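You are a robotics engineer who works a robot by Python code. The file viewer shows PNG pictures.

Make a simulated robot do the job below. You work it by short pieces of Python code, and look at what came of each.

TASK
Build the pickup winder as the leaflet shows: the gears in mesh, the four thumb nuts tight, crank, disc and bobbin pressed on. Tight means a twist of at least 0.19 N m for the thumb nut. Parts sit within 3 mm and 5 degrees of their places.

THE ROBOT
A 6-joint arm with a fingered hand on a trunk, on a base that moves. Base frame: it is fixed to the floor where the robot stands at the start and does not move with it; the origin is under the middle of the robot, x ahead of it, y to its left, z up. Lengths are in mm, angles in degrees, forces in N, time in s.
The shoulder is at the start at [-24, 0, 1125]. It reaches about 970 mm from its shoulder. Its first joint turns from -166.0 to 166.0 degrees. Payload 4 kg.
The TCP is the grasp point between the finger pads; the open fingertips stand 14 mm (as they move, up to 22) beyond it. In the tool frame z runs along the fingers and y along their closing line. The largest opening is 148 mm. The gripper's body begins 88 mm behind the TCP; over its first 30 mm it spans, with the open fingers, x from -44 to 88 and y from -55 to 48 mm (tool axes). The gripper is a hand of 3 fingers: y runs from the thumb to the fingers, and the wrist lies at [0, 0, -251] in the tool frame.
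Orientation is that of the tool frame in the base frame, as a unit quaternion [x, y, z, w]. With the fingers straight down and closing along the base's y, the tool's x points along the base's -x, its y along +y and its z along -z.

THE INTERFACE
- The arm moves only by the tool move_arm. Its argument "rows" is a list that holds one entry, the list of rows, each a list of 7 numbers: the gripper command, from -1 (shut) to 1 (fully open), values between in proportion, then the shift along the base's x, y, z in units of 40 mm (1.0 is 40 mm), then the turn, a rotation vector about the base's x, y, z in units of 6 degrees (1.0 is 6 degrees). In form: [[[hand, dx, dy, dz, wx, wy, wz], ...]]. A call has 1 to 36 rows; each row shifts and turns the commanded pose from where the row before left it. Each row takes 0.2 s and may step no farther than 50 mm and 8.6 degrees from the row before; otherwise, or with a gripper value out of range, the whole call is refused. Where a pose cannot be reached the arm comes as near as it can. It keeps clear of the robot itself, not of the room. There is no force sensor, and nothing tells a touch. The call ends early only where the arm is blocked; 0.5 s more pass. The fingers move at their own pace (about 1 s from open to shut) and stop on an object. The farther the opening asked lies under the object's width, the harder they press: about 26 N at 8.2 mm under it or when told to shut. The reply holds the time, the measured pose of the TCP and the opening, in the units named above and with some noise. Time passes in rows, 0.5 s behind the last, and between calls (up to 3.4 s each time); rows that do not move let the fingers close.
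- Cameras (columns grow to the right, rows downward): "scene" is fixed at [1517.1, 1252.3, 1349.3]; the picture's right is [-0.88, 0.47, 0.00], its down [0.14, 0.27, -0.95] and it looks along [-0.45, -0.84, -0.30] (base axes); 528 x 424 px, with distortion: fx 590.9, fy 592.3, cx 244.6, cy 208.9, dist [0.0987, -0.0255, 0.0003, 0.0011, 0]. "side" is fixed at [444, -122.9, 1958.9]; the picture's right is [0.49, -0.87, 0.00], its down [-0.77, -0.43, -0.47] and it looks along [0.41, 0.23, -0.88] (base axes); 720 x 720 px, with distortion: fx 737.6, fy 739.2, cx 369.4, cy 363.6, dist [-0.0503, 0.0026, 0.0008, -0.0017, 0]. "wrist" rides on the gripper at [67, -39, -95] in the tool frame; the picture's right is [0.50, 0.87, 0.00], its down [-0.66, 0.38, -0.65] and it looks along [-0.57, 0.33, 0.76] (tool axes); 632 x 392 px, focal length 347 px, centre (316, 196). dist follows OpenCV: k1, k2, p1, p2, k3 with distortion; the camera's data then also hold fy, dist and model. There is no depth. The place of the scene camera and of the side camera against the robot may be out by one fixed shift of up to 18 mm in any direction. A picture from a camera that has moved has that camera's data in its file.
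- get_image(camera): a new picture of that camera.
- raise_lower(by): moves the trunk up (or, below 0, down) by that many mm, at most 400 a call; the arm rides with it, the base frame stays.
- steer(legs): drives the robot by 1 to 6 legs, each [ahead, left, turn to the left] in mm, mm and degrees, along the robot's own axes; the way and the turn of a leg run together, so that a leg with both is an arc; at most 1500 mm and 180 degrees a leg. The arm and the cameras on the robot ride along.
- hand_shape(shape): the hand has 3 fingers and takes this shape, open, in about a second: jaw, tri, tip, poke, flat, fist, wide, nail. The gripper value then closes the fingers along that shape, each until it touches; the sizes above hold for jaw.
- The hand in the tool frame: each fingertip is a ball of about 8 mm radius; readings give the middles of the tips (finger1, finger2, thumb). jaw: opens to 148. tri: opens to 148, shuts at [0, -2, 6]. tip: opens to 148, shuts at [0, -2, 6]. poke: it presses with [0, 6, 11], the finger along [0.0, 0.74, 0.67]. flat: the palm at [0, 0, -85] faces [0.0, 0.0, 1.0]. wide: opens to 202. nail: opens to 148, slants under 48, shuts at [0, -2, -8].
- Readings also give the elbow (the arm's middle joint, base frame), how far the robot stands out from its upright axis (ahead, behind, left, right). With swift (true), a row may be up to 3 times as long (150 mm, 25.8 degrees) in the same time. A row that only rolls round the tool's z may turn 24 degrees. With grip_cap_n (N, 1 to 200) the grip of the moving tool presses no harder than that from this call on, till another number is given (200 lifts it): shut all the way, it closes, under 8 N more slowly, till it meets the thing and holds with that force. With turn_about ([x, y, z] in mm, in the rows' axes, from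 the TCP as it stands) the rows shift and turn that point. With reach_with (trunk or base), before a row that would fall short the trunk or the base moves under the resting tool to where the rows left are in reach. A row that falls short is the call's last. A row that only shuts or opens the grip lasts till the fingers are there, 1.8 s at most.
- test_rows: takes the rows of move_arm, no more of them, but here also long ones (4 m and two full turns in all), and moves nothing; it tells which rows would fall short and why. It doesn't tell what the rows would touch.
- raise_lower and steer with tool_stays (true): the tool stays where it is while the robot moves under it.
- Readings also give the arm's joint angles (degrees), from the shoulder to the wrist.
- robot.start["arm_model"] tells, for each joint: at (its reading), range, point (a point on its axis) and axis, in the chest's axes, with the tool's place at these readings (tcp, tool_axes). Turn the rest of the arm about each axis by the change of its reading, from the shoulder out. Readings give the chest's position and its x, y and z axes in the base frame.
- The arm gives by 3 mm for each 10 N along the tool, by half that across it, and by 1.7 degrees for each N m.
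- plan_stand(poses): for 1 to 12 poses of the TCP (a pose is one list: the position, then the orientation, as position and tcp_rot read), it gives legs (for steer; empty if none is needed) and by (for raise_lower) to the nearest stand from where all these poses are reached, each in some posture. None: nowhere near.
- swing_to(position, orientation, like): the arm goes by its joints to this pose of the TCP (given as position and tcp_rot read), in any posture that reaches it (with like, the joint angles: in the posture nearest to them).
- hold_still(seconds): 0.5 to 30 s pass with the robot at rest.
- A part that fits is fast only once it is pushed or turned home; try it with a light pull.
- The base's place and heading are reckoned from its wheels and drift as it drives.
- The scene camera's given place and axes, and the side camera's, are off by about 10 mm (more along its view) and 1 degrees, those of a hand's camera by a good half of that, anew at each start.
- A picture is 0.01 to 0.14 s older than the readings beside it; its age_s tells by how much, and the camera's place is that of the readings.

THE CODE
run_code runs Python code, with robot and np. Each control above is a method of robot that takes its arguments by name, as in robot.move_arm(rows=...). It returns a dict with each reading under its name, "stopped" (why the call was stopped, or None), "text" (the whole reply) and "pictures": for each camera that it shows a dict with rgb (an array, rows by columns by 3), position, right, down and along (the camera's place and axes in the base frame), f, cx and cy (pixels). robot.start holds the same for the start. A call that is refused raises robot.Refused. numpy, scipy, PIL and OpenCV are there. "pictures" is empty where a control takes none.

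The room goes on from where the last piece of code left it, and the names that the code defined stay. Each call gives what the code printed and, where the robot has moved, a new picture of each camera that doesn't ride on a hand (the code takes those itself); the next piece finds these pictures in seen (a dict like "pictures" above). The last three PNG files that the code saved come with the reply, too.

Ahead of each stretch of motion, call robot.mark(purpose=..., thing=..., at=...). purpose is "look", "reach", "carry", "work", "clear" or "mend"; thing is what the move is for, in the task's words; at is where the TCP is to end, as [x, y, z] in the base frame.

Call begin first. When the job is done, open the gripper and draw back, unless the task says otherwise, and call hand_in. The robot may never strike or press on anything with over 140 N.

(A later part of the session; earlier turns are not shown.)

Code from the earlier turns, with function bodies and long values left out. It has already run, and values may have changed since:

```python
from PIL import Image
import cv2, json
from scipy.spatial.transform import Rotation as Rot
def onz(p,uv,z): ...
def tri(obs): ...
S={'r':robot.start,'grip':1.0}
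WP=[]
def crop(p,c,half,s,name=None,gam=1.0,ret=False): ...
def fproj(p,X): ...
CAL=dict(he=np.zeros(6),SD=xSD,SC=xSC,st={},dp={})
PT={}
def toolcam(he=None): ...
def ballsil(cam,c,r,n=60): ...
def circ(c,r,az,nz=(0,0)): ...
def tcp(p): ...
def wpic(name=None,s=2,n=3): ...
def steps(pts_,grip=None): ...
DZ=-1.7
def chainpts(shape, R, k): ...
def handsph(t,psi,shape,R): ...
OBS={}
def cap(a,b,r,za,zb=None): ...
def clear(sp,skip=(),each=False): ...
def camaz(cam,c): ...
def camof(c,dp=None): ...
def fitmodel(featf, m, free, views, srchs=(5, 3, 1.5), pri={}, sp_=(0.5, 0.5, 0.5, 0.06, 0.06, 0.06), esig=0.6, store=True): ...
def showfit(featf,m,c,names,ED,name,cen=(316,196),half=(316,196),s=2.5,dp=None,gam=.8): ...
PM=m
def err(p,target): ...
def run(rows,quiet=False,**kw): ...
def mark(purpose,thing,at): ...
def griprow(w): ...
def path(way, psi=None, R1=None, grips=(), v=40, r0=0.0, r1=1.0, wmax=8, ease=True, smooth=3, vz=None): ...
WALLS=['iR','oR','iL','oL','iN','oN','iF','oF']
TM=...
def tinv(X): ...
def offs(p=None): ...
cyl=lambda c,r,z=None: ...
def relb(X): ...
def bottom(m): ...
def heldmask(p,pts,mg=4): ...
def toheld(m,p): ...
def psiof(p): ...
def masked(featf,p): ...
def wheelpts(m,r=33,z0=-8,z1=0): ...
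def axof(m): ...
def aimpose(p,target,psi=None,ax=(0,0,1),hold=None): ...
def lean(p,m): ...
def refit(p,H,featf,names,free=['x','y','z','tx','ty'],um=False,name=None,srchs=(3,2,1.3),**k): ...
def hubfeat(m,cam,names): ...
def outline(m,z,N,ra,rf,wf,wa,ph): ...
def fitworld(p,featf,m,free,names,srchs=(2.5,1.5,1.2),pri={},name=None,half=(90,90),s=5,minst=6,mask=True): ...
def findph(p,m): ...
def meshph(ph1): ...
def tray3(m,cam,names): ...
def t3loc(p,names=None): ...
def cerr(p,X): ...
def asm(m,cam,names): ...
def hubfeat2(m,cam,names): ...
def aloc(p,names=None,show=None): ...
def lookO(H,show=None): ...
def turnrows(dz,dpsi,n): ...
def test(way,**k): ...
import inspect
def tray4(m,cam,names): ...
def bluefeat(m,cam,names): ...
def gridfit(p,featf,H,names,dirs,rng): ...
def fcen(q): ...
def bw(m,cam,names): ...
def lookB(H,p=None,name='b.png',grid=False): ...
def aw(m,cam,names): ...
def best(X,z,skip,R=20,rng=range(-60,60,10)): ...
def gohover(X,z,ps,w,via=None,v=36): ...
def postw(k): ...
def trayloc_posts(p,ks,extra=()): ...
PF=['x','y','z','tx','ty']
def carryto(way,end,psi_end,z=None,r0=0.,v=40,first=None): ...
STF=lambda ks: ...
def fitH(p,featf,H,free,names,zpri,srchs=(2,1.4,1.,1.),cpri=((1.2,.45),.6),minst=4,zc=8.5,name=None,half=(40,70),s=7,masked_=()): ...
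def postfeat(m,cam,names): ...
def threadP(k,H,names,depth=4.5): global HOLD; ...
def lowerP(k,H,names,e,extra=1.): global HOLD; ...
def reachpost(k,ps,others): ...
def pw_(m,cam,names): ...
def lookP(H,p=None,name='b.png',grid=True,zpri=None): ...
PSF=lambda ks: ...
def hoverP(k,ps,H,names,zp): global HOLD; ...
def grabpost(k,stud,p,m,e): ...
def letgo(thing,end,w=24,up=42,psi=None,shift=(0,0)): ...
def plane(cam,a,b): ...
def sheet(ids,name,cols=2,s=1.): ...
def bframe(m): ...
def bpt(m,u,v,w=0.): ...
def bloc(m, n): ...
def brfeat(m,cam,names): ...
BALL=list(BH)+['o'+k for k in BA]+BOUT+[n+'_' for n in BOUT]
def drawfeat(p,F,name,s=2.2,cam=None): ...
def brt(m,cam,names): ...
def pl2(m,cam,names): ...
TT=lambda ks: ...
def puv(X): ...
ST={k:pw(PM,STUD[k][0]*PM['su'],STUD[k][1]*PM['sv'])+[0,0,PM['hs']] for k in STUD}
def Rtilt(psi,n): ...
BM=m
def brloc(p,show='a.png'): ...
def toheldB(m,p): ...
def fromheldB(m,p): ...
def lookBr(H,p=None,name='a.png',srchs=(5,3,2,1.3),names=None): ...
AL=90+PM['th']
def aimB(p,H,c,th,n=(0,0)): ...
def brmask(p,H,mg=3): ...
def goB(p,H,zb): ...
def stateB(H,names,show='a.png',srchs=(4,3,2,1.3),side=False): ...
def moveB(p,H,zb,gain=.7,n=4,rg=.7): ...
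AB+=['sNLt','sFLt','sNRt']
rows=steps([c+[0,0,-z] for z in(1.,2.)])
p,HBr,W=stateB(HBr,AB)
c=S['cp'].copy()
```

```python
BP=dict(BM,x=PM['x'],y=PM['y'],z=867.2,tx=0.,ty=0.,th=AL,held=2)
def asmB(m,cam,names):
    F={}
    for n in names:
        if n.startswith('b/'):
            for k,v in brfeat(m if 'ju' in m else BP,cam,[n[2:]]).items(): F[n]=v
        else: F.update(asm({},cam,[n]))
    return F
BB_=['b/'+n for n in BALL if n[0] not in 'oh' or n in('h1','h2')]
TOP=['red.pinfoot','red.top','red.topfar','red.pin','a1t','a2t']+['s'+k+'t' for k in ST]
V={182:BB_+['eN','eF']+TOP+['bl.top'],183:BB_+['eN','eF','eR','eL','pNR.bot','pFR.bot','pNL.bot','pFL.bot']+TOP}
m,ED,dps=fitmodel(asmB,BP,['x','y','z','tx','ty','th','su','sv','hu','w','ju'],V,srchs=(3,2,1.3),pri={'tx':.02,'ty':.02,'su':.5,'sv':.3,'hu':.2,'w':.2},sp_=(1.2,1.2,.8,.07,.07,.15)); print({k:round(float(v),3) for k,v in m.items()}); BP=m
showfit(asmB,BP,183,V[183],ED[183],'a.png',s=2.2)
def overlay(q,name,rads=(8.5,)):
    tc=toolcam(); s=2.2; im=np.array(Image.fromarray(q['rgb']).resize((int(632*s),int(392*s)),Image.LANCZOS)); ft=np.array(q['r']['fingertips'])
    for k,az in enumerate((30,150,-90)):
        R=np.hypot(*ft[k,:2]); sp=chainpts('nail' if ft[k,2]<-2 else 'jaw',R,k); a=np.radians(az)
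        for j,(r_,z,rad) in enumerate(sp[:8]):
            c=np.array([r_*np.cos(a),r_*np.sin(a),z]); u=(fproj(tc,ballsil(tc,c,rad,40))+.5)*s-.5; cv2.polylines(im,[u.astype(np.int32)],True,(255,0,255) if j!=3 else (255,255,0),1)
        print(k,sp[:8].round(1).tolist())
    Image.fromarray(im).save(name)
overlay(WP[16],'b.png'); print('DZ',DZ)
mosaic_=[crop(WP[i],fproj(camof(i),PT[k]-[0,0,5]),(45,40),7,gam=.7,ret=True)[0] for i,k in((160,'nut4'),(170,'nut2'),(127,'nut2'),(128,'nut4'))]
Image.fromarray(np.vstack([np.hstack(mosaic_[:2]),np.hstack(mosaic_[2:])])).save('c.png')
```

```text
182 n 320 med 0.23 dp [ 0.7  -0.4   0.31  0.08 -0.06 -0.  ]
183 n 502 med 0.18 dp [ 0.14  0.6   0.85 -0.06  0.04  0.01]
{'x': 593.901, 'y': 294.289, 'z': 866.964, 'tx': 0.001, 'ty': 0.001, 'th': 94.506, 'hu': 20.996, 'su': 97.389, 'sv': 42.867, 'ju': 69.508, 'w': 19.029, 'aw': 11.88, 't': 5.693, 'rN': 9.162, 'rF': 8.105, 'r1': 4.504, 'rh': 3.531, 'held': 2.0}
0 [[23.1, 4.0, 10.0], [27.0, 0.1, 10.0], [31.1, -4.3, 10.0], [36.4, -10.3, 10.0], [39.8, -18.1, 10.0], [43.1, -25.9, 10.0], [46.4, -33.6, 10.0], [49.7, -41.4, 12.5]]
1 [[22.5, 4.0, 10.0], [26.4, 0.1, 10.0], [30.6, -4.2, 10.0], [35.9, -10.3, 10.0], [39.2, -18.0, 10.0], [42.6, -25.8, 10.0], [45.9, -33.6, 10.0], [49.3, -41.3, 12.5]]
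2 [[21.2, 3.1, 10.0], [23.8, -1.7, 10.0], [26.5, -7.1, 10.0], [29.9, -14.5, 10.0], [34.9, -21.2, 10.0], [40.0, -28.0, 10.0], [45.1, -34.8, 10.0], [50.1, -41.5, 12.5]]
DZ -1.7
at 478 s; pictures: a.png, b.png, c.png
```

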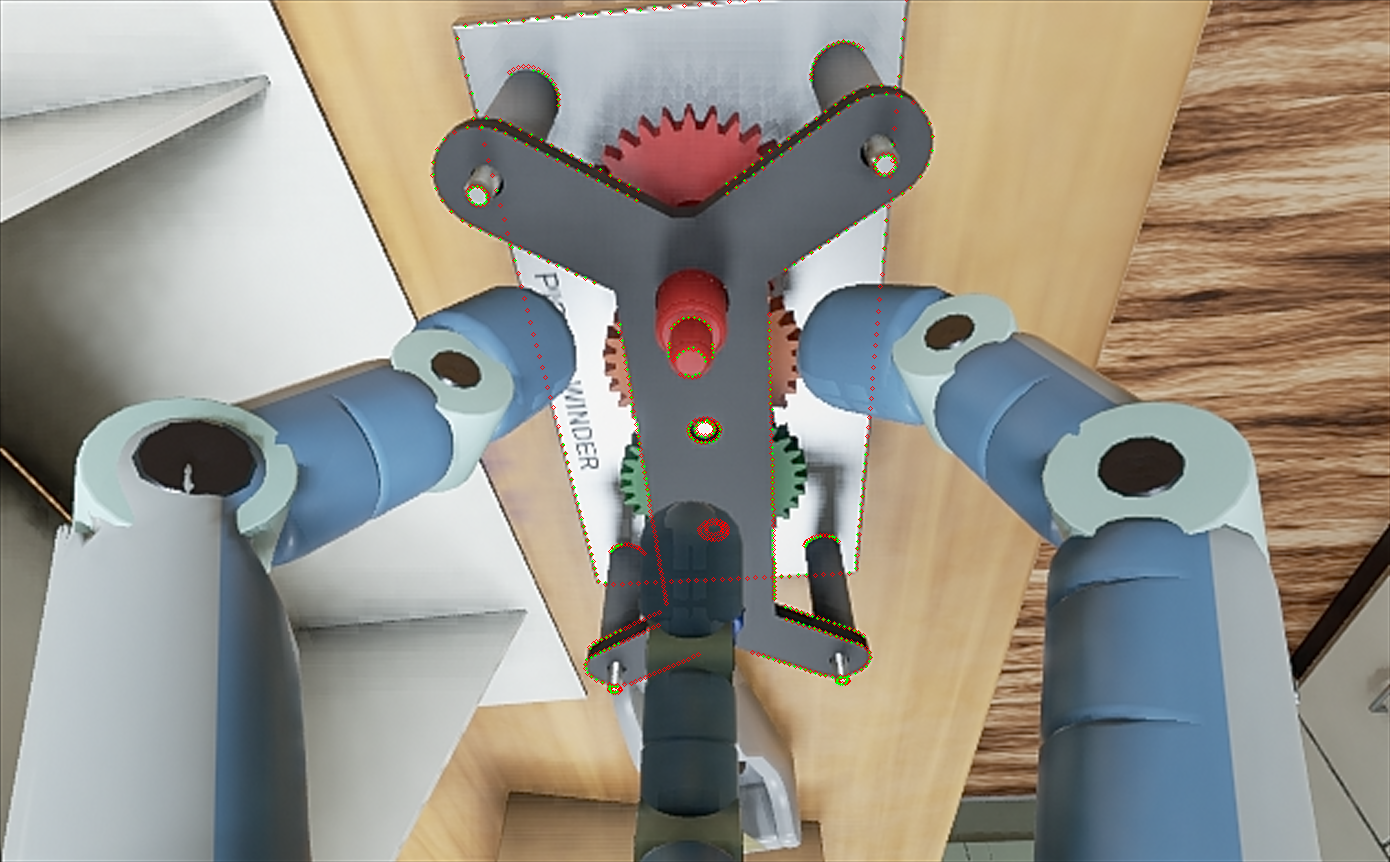

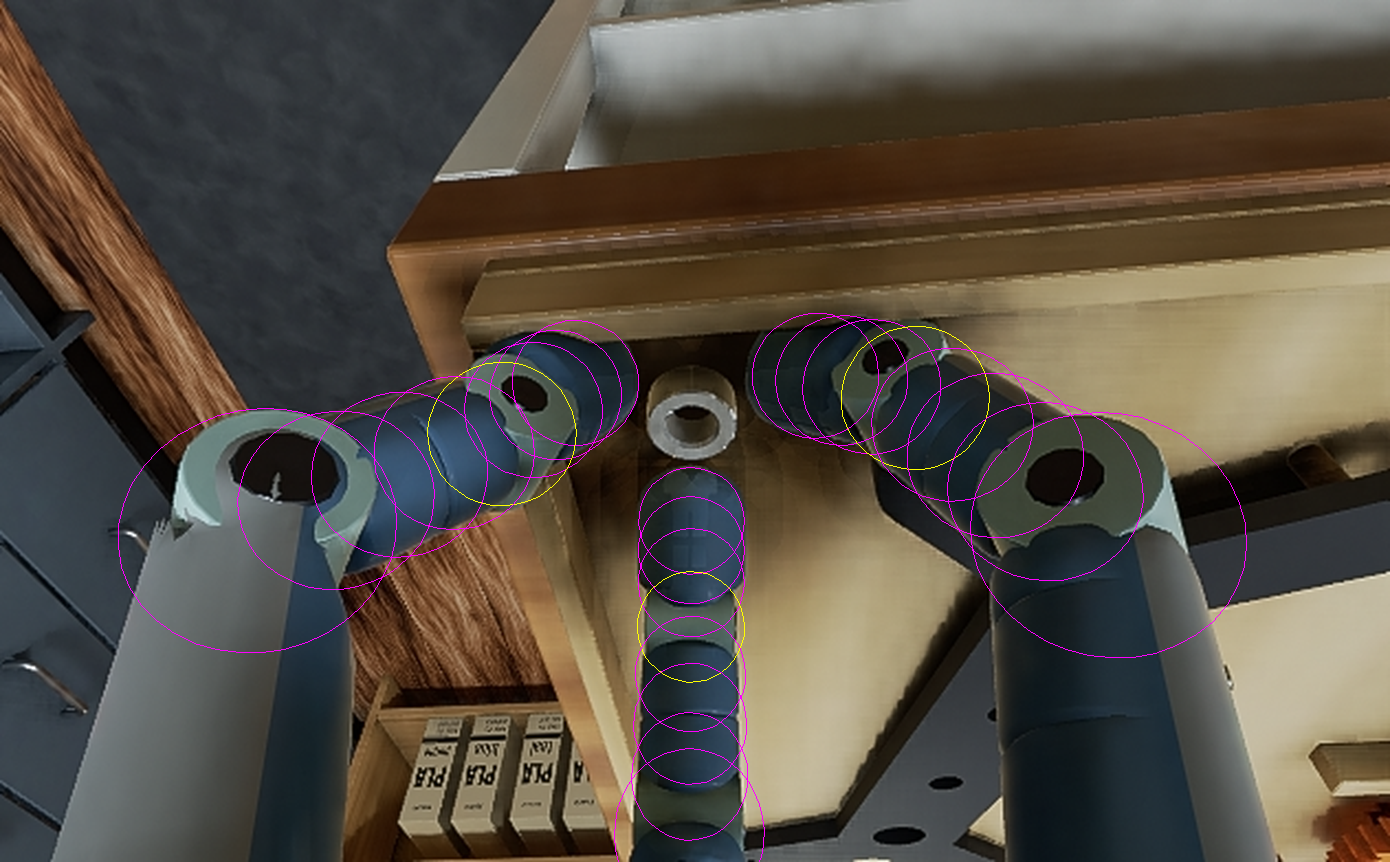

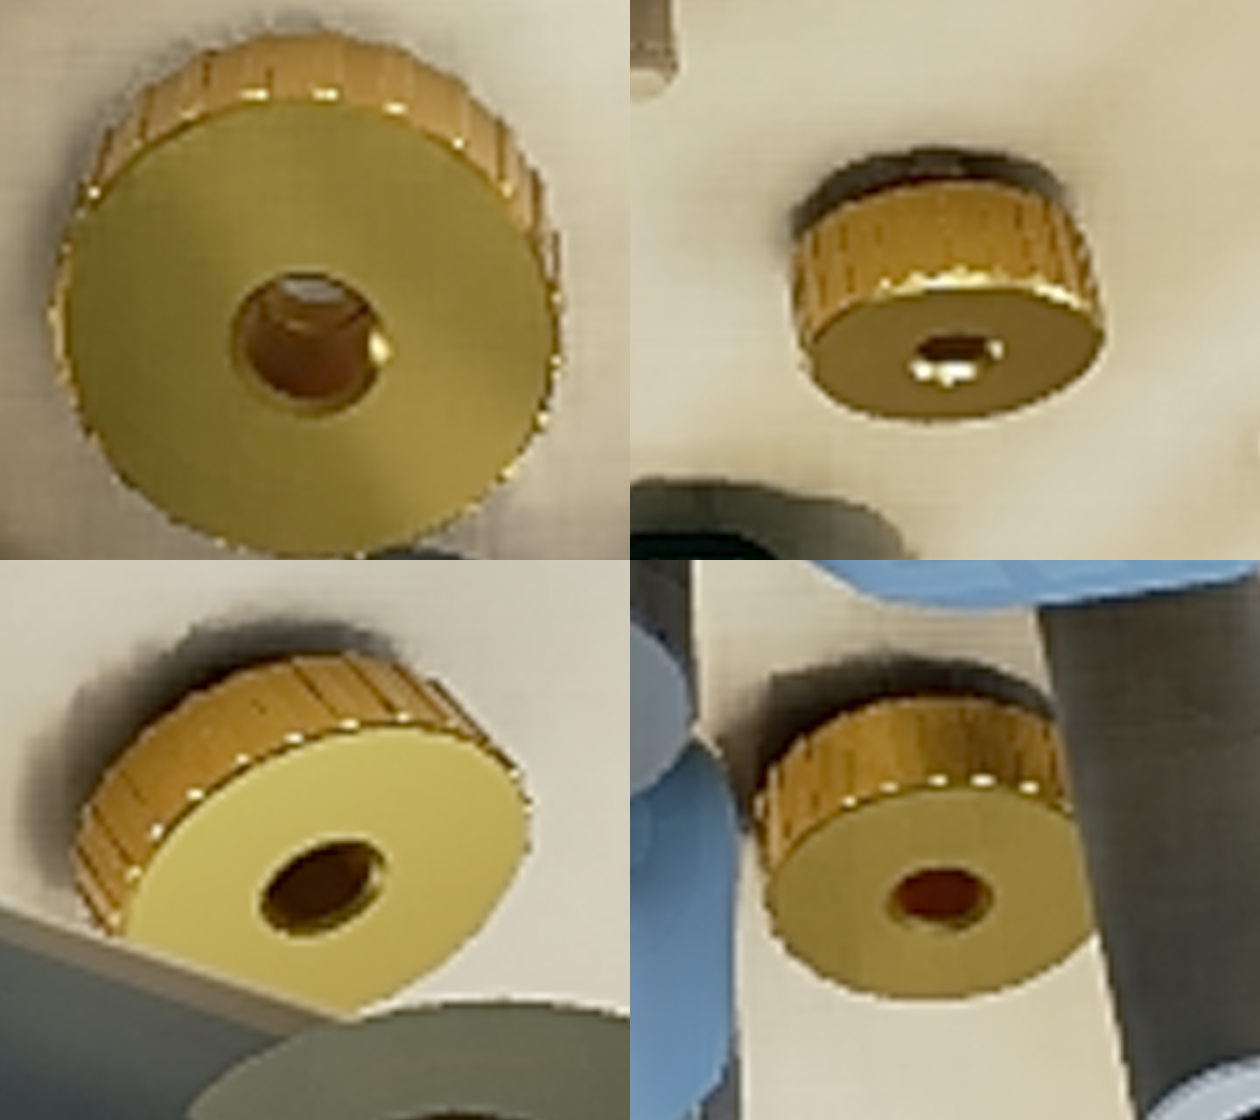

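```python
def nutfeat(m,cam,names):
    c=np.array([m['x'],m['y'],m['z']]); az,d=camaz(cam,c); F={}; nz=(m.get('tx',0),m.get('ty',0)); ax=np.array([-nz[0],-nz[1],1.]); A=lambda c,r,a:(circ(c,r,az+a,nz),circ(c,r,az+a+1,nz))
    for n in names:
        if n=='face': F[n]=A(c,m['rf'],np.linspace(-55,55,14))
        if n=='far': F[n]=A(c-ax*.3,m['r']-.2,np.linspace(105,255,22))
        if n=='farh': F[n]=A(c-ax*.3,m['r']-.2,np.r_[np.linspace(115,150,6),-np.linspace(115,150,6)])
        if n=='near': F[n]=A(c,m['rf'],np.linspace(-28,28,9))
        if n=='band': F[n]=A(c-ax*m['hb'],m['r'],np.linspace(-m.get('ba',65),m.get('ba',65),16))
        if n=='hole': F[n]=A(c-ax*.4,m['ri'],np.arange(0,360,20.))
    return F
NUT=dict(r=12.9,rf=12.3,hb=9.,ri=3.05,H=12.3,z=818.2)
def nuts(m,cam,names):
    F={}
    for n in names:
        if n.startswith('n') and ':' in n: k,w=n.split(':'); F[n]=nutfeat(dict(m,x=m[k+'x'],y=m[k+'y']),cam,[w])[w]
        else: F.update(tray4(m,cam,[n]))
    return F
m=dict(NUT)
for k in'1234': m['n'+k+'x'],m['n'+k+'y']=PT['nut'+k][:2]
NF=lambda ks:['n'+k+':'+w for k in ks for w in('face','far','band','hole')]
V={114:NF('4')+WALLS+['d:o','d:s','d:b'],115:NF('4')+WALLS+['d:s','d:b','c:i'],127:NF('2')+WALLS+['a:o','b:o','b:s','b:b','d:o'],128:NF('4')+WALLS+['a:o','b:s','b:b','d:o'],137:NF('1')+WALLS,147:NF('14')+WALLS+['c:o','c:s'],126:NF('1')+WALLS+['c:o'],158:NF('2')+WALLS,159:NF('4')+WALLS+['c:o','c:s'],160:NF('4')+WALLS+['c:s'],170:NF('23')+WALLS,172:NF('2')+WALLS,148:NF('23')+WALLS+['d:o','d:s','d:b']}
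m,ED,dps=fitmodel(nuts,m,[k for k in m if k!='H'],V,srchs=(3,2,1.3),sp_=(1.2,1.2,.7,.07,.07,.1),store=False); print({k:round(float(v),2) for k,v in m.items()})
NUT.update({k:m[k] for k in('r','rf','hb','ri','z')}); NUT['H']=NUT['z']-805.9; NX={k:np.array([m['n'+k+'x'],m['n'+k+'y'],m['z']]) for k in'1234'}; NM_=m
showfit(nuts,m,160,V[160],ED[160],'a.png',fproj(camof(160),NX['4']),(50,50),9)
print(tinv(TM,NX['1']))
```

```text
114 n 147 med 0.30 dp [-1.28 -0.31 -0.59 -0.03  0.05  0.04]
115 n 104 med 0.27 dp [-1.18 -0.6   0.01 -0.03 -0.02  0.06]
127 n 232 med 0.29 dp [-0.89  0.67 -1.26  0.08  0.04 -0.04]
128 n 228 med 0.26 dp [-0.94  0.08 -0.97  0.08  0.01 -0.07]
137 n 175 med 0.13 dp [-0.73  0.34 -0.81  0.02 -0.01 -0.01]
147 n 273 med 0.21 dp [-0.05 -0.06 -2.29  0.06 -0.04 -0.04]
126 n 159 med 0.19 dp [-0.17  0.44 -1.59  0.08 -0.07 -0.05]
158 n 176 med 0.13 dp [1.22 0.28 0.26 0.01 0.02 0.03]
159 n 179 med 0.29 dp [ 1.28  1.13 -0.81  0.03  0.01  0.01]
160 n 127 med 0.27 dp [ 1.24  1.22 -0.36 -0.   -0.    0.04]
170 n 87 med 0.21 dp [-1.5   2.34  0.39  0.04 -0.01  0.05]
172 n 154 med 0.35 dp [-1.29  0.63  1.27  0.    0.12  0.13]
148 n 163 med 0.38 dp [-0.38 -0.04 -1.24  0.04  0.21 -0.02]
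{'r': 12.94, 'rf': 12.87, 'hb': 8.96, 'ri': 3.85, 'H': 12.3, 'z': 818.59, 'n1x': 792.54, 'n1y': -102.95, 'n2x': 1003.64, 'n2y': -100.06, 'n3x': 1062.34, 'n3y': -153.49, 'n4x': 1019.91, 'n4y': -16.36}
Traceback (most recent call last):
  File "code237", line 25, in <module>
    print(tinv(TM,NX['1']))
          ~~~~^^^^^^^^^^^^
TypeError: tinv() takes 1 positional argument but 2 were given
at 478 s; pictures: a.png
```

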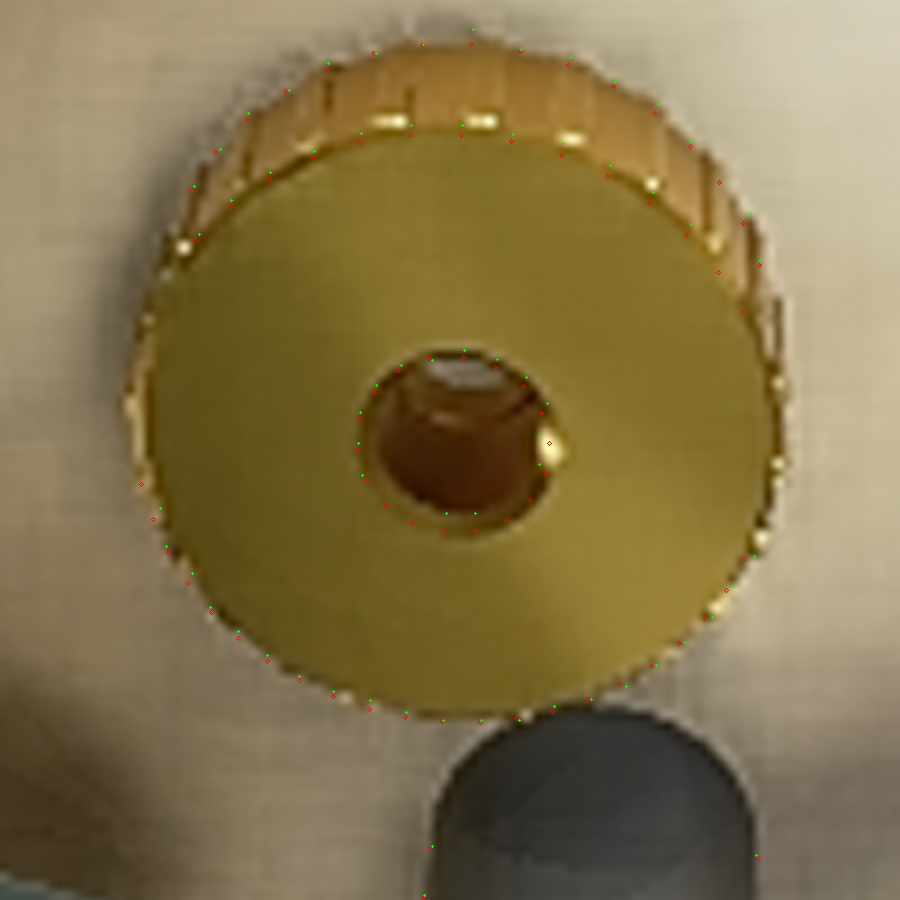

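```python
OBS.pop('bridge',None); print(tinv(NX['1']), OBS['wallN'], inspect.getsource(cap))
# ribs and bobbin from pictures
c137=camof(137); c147=camof(147); c113=camof(113)
rb1=[tri([(c137,(1035/2.2,88/2.2)),(c147,(1045/2.2,143/2.2))]),tri([(c137,(724/2.2,364/2.2)),(c113,(612/2,226/2))])]; print(rb1)
print(onz(c137,(1035/2.2,88/2.2),816),onz(c147,(1045/2.2,143/2.2),816),onz(c137,(724/2.2,364/2.2),816),onz(c113,(612/2,226/2),816))
for k in'1234': OBS['nut'+k]=[cyl(NX[k][:2],13.2,818.7)]
OBS['rib1']=[cap(rb1[0][0][:2],rb1[1][0][:2],3.5,rb1[0][0][2])] if 0 else [(rb1[0][0][:2],rb1[1][0][:2],3.5,817.,817.)]
OBS['bobbin']=[(np.array([798.,-52.]),np.array([793.,8.]),10.5,820.,820.)]
for dx in(0,2,3):
    print(dx,{ps:{k:float(v) for k,v in list(clear(handsph([NX['1'][0]+dx,NX['1'][1],820.8],ps,'jaw',24.3),('nut1',),each=True).items())[:2]} for ps in(-35,-30,-25,-20,-15)})
```

```text
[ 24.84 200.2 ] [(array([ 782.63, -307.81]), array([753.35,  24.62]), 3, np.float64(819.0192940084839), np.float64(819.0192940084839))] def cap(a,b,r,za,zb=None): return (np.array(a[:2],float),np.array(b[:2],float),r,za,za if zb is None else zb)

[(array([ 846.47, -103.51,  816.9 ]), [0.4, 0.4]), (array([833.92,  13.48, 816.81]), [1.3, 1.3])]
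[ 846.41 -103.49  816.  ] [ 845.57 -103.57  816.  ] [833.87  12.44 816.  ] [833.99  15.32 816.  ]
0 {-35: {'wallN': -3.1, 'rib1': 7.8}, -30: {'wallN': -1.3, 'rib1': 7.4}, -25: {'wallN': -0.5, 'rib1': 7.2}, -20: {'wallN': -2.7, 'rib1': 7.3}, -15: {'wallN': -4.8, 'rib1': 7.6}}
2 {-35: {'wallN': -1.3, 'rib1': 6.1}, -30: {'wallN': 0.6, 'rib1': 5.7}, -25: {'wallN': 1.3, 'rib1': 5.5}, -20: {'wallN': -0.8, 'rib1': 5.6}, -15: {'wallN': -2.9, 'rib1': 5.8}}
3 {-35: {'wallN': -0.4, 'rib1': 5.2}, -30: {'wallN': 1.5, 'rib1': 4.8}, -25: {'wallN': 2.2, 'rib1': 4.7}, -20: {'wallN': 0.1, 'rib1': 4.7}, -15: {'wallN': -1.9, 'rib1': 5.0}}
at 478 s; pictures: none, as the robot has not moved
```

```python
X=NX['1']; mark('reach','thumb nut',[X[0],X[1],821])
T=np.array([X[0]+2.3,X[1],840.])
way=[[618,135,938],[655,-30,932],[T[0]-22,T[1]+8,880],T+[0,0,12],T]; test(way,psi=-27)
run(path(way,psi=-27,grips=[(0.1,32.6)],v=42,r1=.85))
p=wpic('a.png')
def nutloc(p,ks,show='a.png',sp=(2,2,.8,.07,.07,.2),srchs=(5,3,2,1.3),extra=()):
    nm=NF(ks)+WALLS+list(extra); _,ED,_=fitmodel(nuts,NM_,[],{p['id']:nm},srchs=srchs,sp_=sp); showfit(nuts,NM_,p['id'],nm,ED[p['id']],show,s=2.2); print('tcp',tcp(p)[0],'off',offs(p),'psi',round(psiof(p),2))
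nutloc(p,'1')
```

```text
every row is in reach
fingertips at the last pose, as now bent (base frame): [[801.0, -101.0, 833.0], [846.0, -126.0, 834.0], [802.0, -153.0, 833.0]]
t 481.8 pos [817.2, -124.9, 841.9] yaw/tilt [-29.77  -0.01  -0.47] w 31.6 j [43.9, 49.6, 0.0, 79.6, 7.4, 45.1, -55.3] base [237.4, -205.9, 54.2]  
pic 184 tcp [ 794.15 -101.    841.31] cmd [ 794.84 -102.95  840.  ]
184 n 137 med 0.30 dp [ 1.46  2.87 -0.69  0.02  0.02  0.02]
tcp [795.44 -98.01 840.6 ] off [0.6  4.94 0.6 ] psi -26.88
at 482 s; pictures: scene, side, a.png
```

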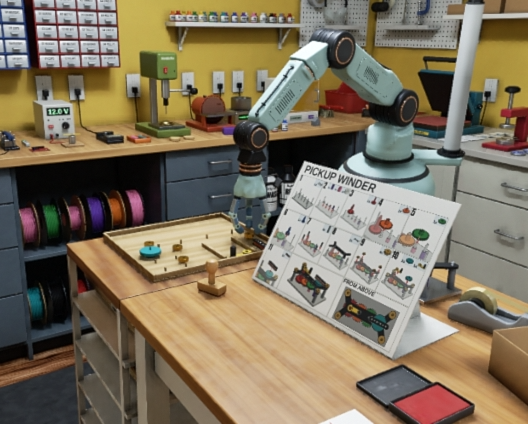

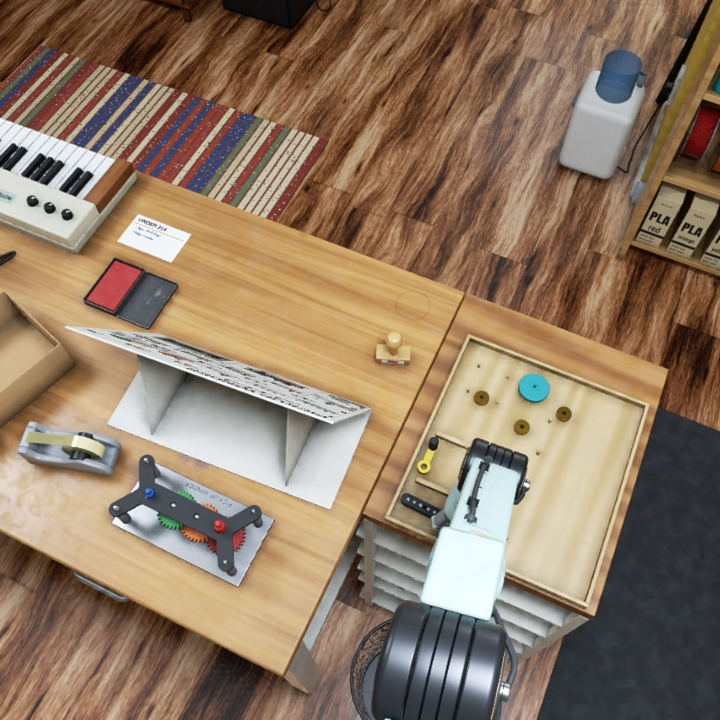

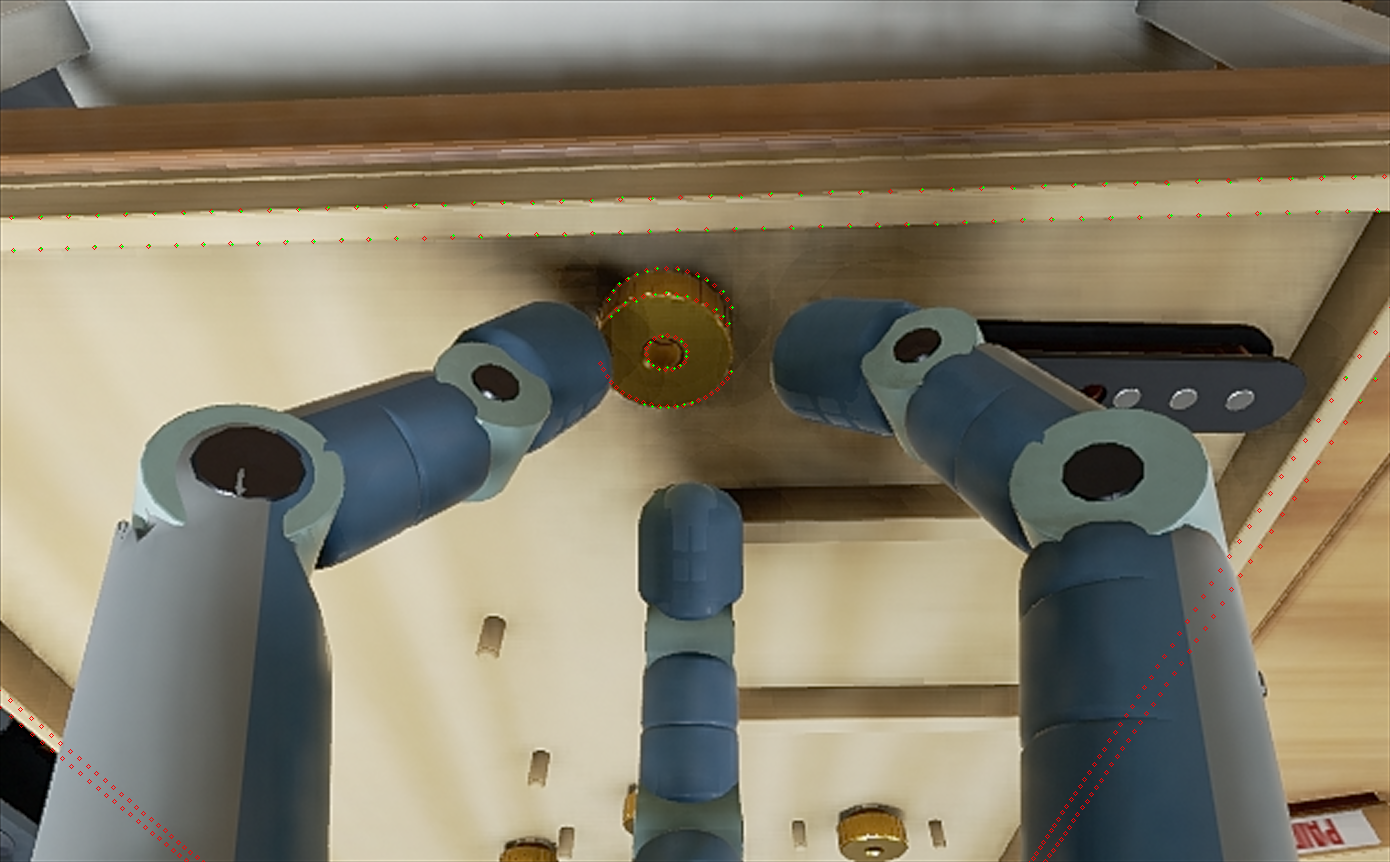

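```python
T=np.array([X[0]+2.3,X[1],834.5]); d=T-tcp(p)[0]; c=S['cp'].copy()
run(steps([c+d*[.6,.6,.3],c+d*[.9,.92,1]]))
p=wpic(); CAL['dp'][p['id']]=CAL['dp'][p['id']-1].copy(); nutloc(p,'1',srchs=(3,2,1.3))
T[2]=820.8; d=T-tcp(p)[0]; print(d)
if np.linalg.norm(d[:2])<1.6:
    c=S['cp'].copy(); run(steps([c+d*[.6,.6,s] for s in(.15,.45,.78,1)]))
    p=wpic(); CAL['dp'][p['id']]=CAL['dp'][p['id']-1].copy(); nutloc(p,'1',srchs=(3,2,1.3)); print(T-tcp(p)[0],p['r']['fingertips'])
```

```text
t 482.5 pos [815.7, -129.1, 834.6] yaw/tilt [-29.55   0.02  -0.36] w 31.6 j [44.4, 50.3, 0.0, 79.9, 7.6, 44.2, -55.9] base [237.4, -205.9, 54.2]  
pic 185 tcp [ 793.23 -106.04  833.03] cmd [ 794.29 -107.49  833.9 ]
185 n 146 med 0.34 dp [ 1.91  3.25 -0.71  0.01  0.02  0.11]
tcp [ 794.94 -102.53  832.29] off [ 0.64  4.97 -1.62] psi -26.83
[ -0.1   -0.42 -11.49]
t 483.6 pos [815.0, -130.6, 823.9] yaw/tilt [-29.8   0.1  -0.5] w 31.6 j [44.3, 51.4, 0.0, 79.8, 7.7, 43.1, -56.0] base [237.4, -205.9, 54.2]  
pic 186 tcp [ 792.95 -106.74  822.27] cmd [ 794.23 -107.75  822.42]
186 n 119 med 0.34 dp [ 2.34  3.52 -0.75  0.03  0.02  0.11]
tcp [ 795.08 -102.91  821.49] off [ 0.85  4.83 -0.93] psi -26.83
[-0.24 -0.04 -0.69] [[20.5, 12.3, 5.7], [-20.5, 11.9, 5.9], [-0.1, -24.4, 6.4]]
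at 484 s; pictures: scene, side, a.png
```

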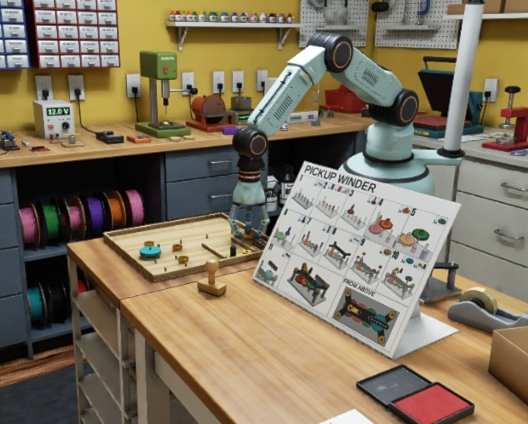

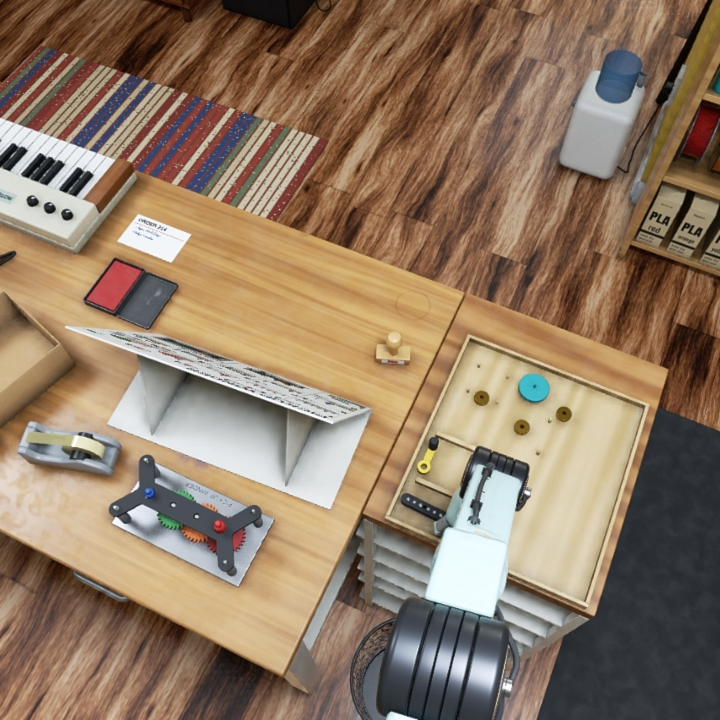

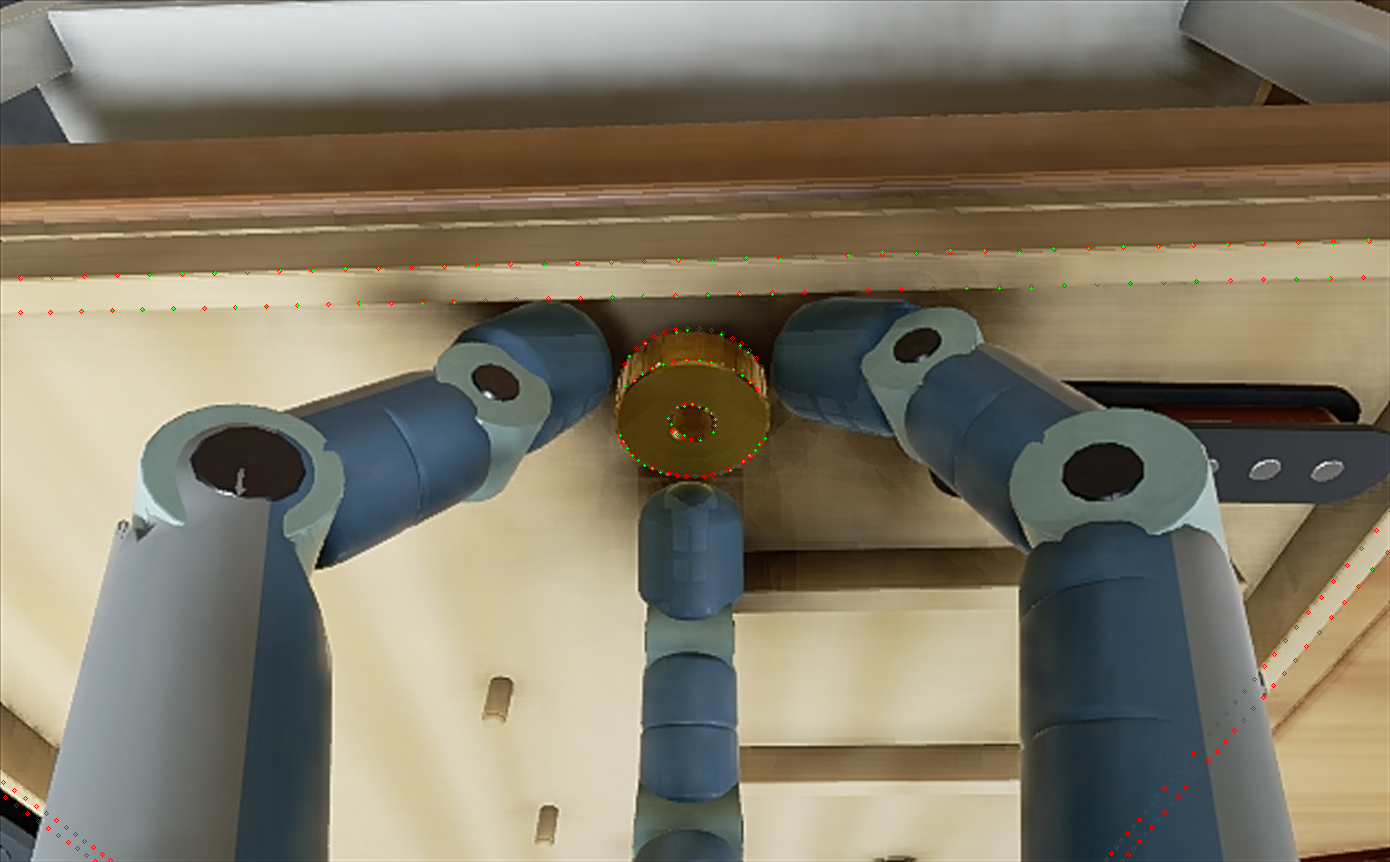

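```python
NN=['near','farh','band','hole']
HN0=dict(toheld(dict(NUT,x=X[0],y=X[1]),p),ba=35); print({k:round(float(HN0[k]),2) for k in'xyz'})
run([[S['grip'],-.3/40,0,-.7/40,0,0,0]]+griprow(None),grip_cap_n=12)
def lookN(H,p=None,name='b.png',zpri=None,grid=True,cpri=((.2,.1),1.)):
    p=p or wpic()
    if grid: H=gridfit(p,nutfeat,H,NN,['x','y'],[np.arange(-3,3.1,.25)]*2)
    m=fitH(p,nutfeat,H,PF,NN,zpri or (H['z'],.7),cpri=cpri,zc=H['z']-4,srchs=(1.8,1.4,1.2),name=name,half=(50,50),s=9)
    heldmask(p,wheelpts(m,13.5,-9,0),2); print('bottom',bottom(m),'lean',lean(p,m),'psi',round(psiof(p),2),p['r']['fingertips']); return p,m
p,HN1=lookN(dict(HN0,x=0,y=0,z=HN0['z']+2.5),zpri=(HN0['z']+2.5,1.5),name='c.png')
mark('carry','thumb nut',[ST['NR'][0],ST['NR'][1],888])
c=S['cp'].copy(); run(steps([c+[0,0,d] for d in(4,12,24,38)]))
p,HN1=lookN(HN1,zpri=(HN1['z'],1.))
Image.fromarray(p['rgb']).resize((1264,784),Image.LANCZOS).save('a.png')
```

```text
{'x': -2.28, 'y': -1.19, 'z': -2.87}
t 484.7 pos [814.8, -130.9, 821.7] yaw/tilt [-29.8   0.1  -0.5] w 21.4 j [44.4, 51.4, 0.0, 80.0, 7.7, 42.9, -56.1] base [237.4, -205.9, 54.2]  
pic 187 tcp [ 792.58 -107.88  820.88] cmd [ 793.93 -107.75  821.72]
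held {'x': -0.858, 'y': 0.119, 'z': -1.529, 'tx': -0.007, 'ty': -0.025} n 45 med 0.21
bottom [ -0.94  -0.19 -14.22] lean [0.47 1.06] psi -26.95 [[16.9, 9.9, 5.7], [-15.4, 9.4, 5.5], [-0.1, -17.9, 6.0]]
t 485.9 pos [813.8, -132.4, 858.6] yaw/tilt [-29.8   -0.04  -0.58] w 21.5 j [44.8, 47.5, 0.0, 80.5, 7.3, 46.2, -55.9] base [237.3, -205.9, 54.2]  
pic 188 tcp [ 792.94 -108.68  859.1 ] cmd [ 793.93 -107.75  859.72]
held {'x': -0.31, 'y': 0.838, 'z': -2.191, 'tx': -0.012, 'ty': -0.004} n 49 med 0.28
bottom [ -0.47   0.78 -14.88] lean [ 0.19 -0.12] psi -26.96 [[16.7, 9.8, 4.5], [-15.4, 9.4, 5.5], [-0.1, -17.9, 6.0]]
at 486 s; pictures: scene, side, c.png, b.png, a.png
```

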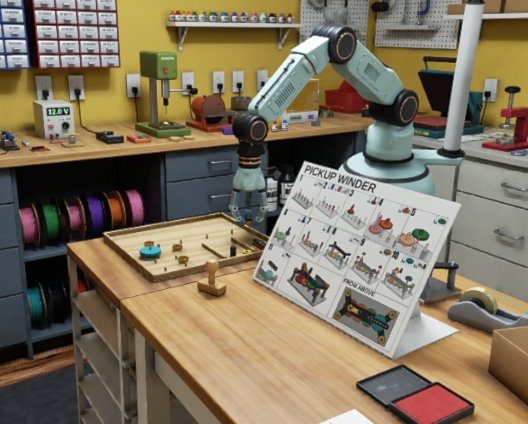

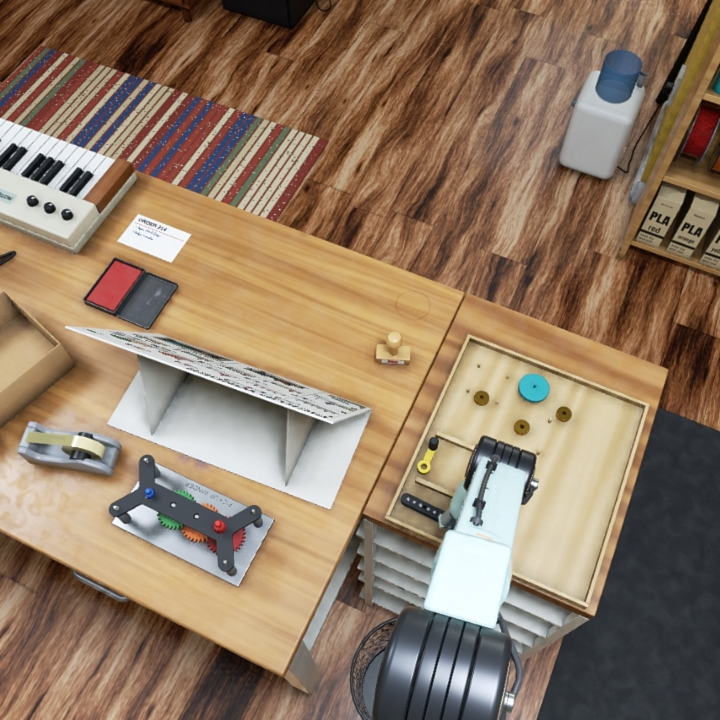

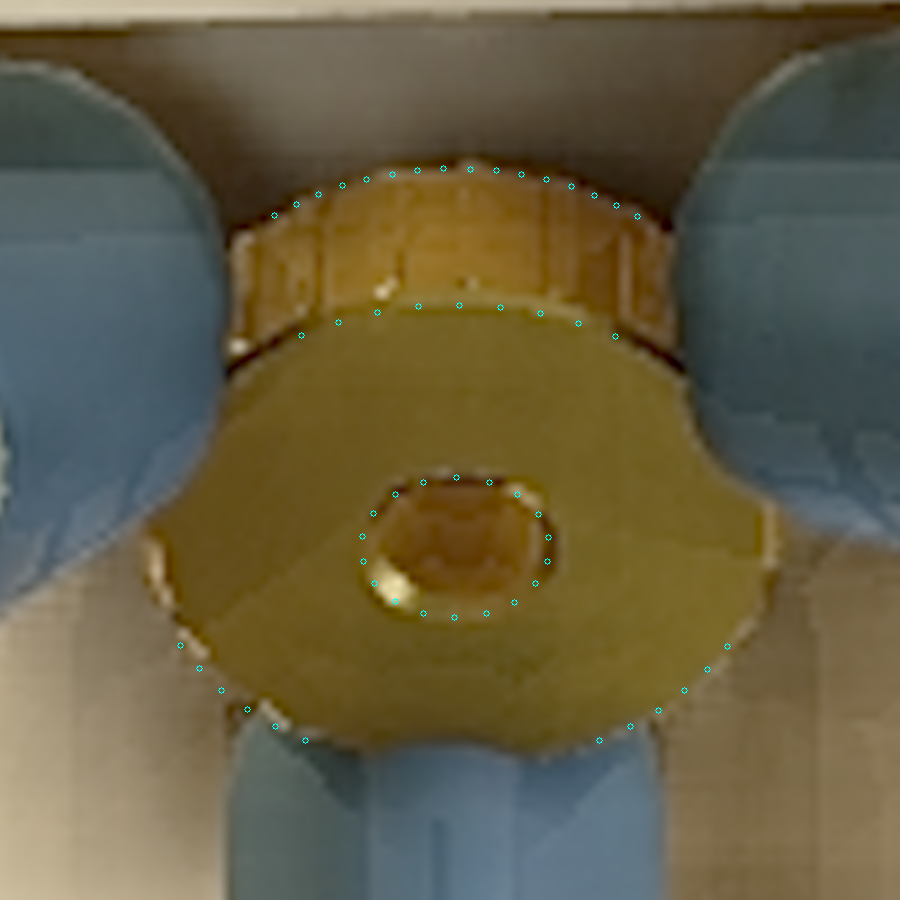

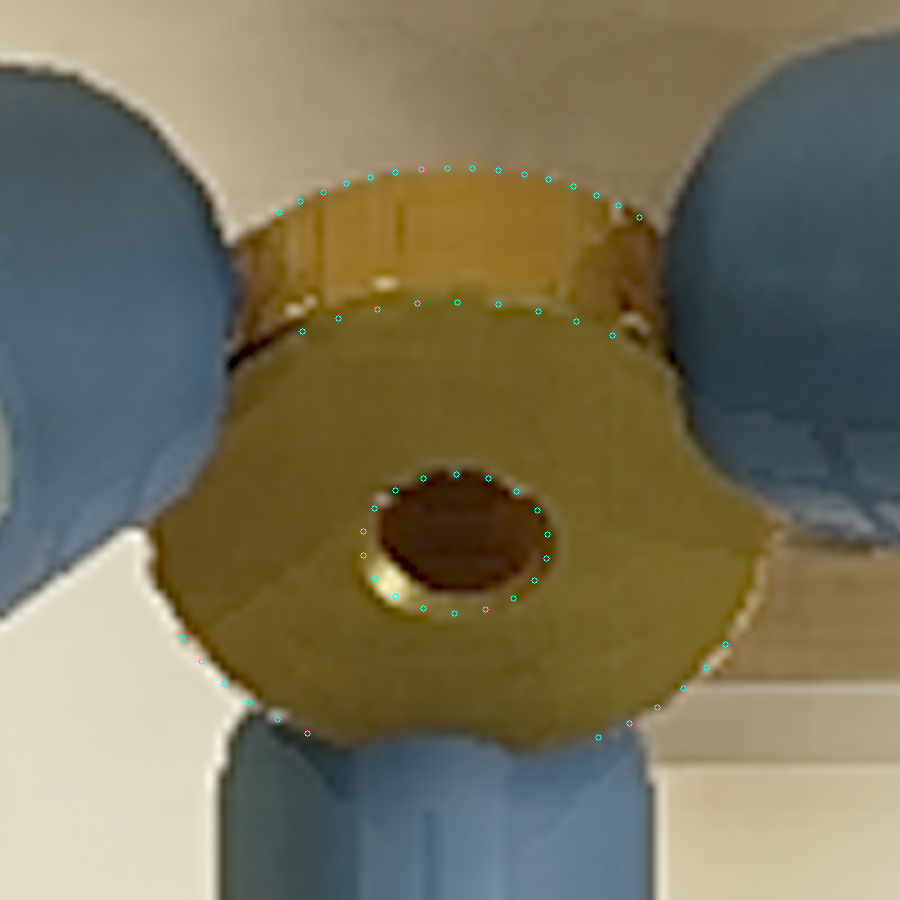

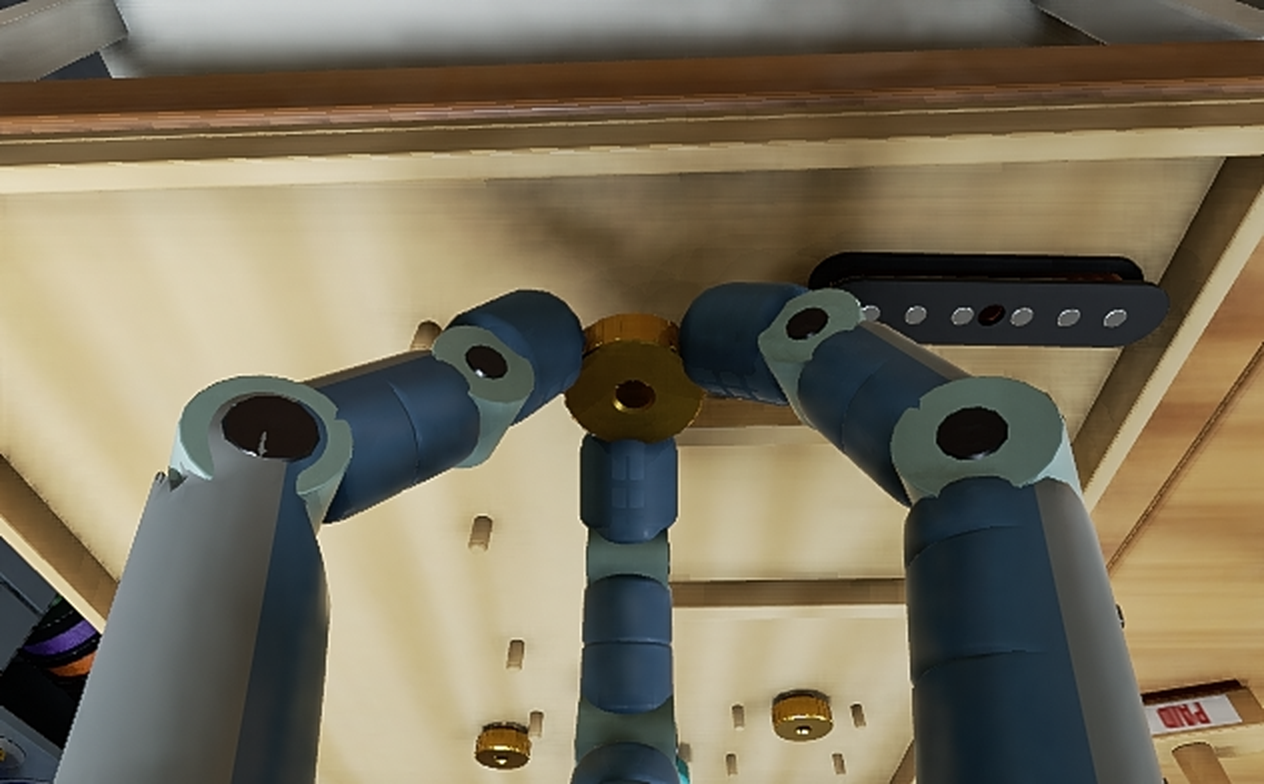

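```python
print(S['r']["joints allow a turn about the tool's z of"],S['r']['joint angles'])
HOLD=bottom(HN1); T=ST['NR']+[0,0,7.]-Rot.from_euler('z',122,degrees=True).apply(HOLD)
c=S['cp'].copy(); way=[[c[0]-15,c[1]+5,905],[650,-30,935],[590,130,930],T+[2,-8,16],T+[0,0,5],T]; test(way,psi=122)
run(path(way,psi=122,v=40,r1=.88))
p,HN1=lookN(HN1,zpri=(-1.8,.5)); HOLD=bottom(HN1)
BN_=BB_+['eN','eF','eR','eL']+TOP+['pNR.bot','pFR.bot','pNL.bot','pFL.bot']
def bloc_(p,names=None,show='a.png',carry=False,srchs=(4,3,2,1.3)):
    names=names or BN_
    if carry: CAL['dp'][p['id']]=CAL['dp'].get(p['id']-1,np.zeros(6)).copy()
    _,ED,_=fitmodel(asmB,{},[],{p['id']:names},srchs=srchs,sp_=(1.5,1.5,.9,.07,.07,.15))
    if show: showfit(asmB,{},p['id'],names,ED[p['id']],show,s=2.2)
bloc_(p); e=err(p,ST['NR']); print(S['r']["joints allow a turn about the tool's z of"])
```

```text
[220.0, -110.0] [44.8, 47.5, 0.0, 80.5, 7.3, 46.2, -55.9]
every row is in reach
fingertips at the last pose, as now bent (base frame): [[595.0, 162.0, 893.0], [580.0, 190.0, 892.0], [611.0, 190.0, 892.0]]
t 491.9 pos [594.8, 182.8, 896.1] yaw/tilt [119.33   0.29   0.49] w 20.4 j [6.5, 36.3, 0.0, 92.1, 1.8, 44.2, -163.1] base [237.3, -205.9, 54.2]  
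pic 189 tcp [558.09 194.15 895.71] cmd [559.18 193.89 898.07]
held {'x': -0.732, 'y': 0.893, 'z': -2.072, 'tx': 0.015, 'ty': 0.017} n 49 med 0.33
bottom [ -0.54   1.1  -14.76] lean [ 1.73 -0.44] psi 122.09 [[17.1, 10.2, 6.1], [-15.4, 9.4, 5.5], [0.0, -16.7, 5.8]]
189 n 222 med 0.26 dp [ 0.84  1.2   0.78  0.02 -0.05 -0.04]
tcp [558.98 195.48 896.45] to go [ 0.54 -1.42 -5.5 ]
[330.0, -10.0]
at 492 s; pictures: scene, side, b.png, a.png
```

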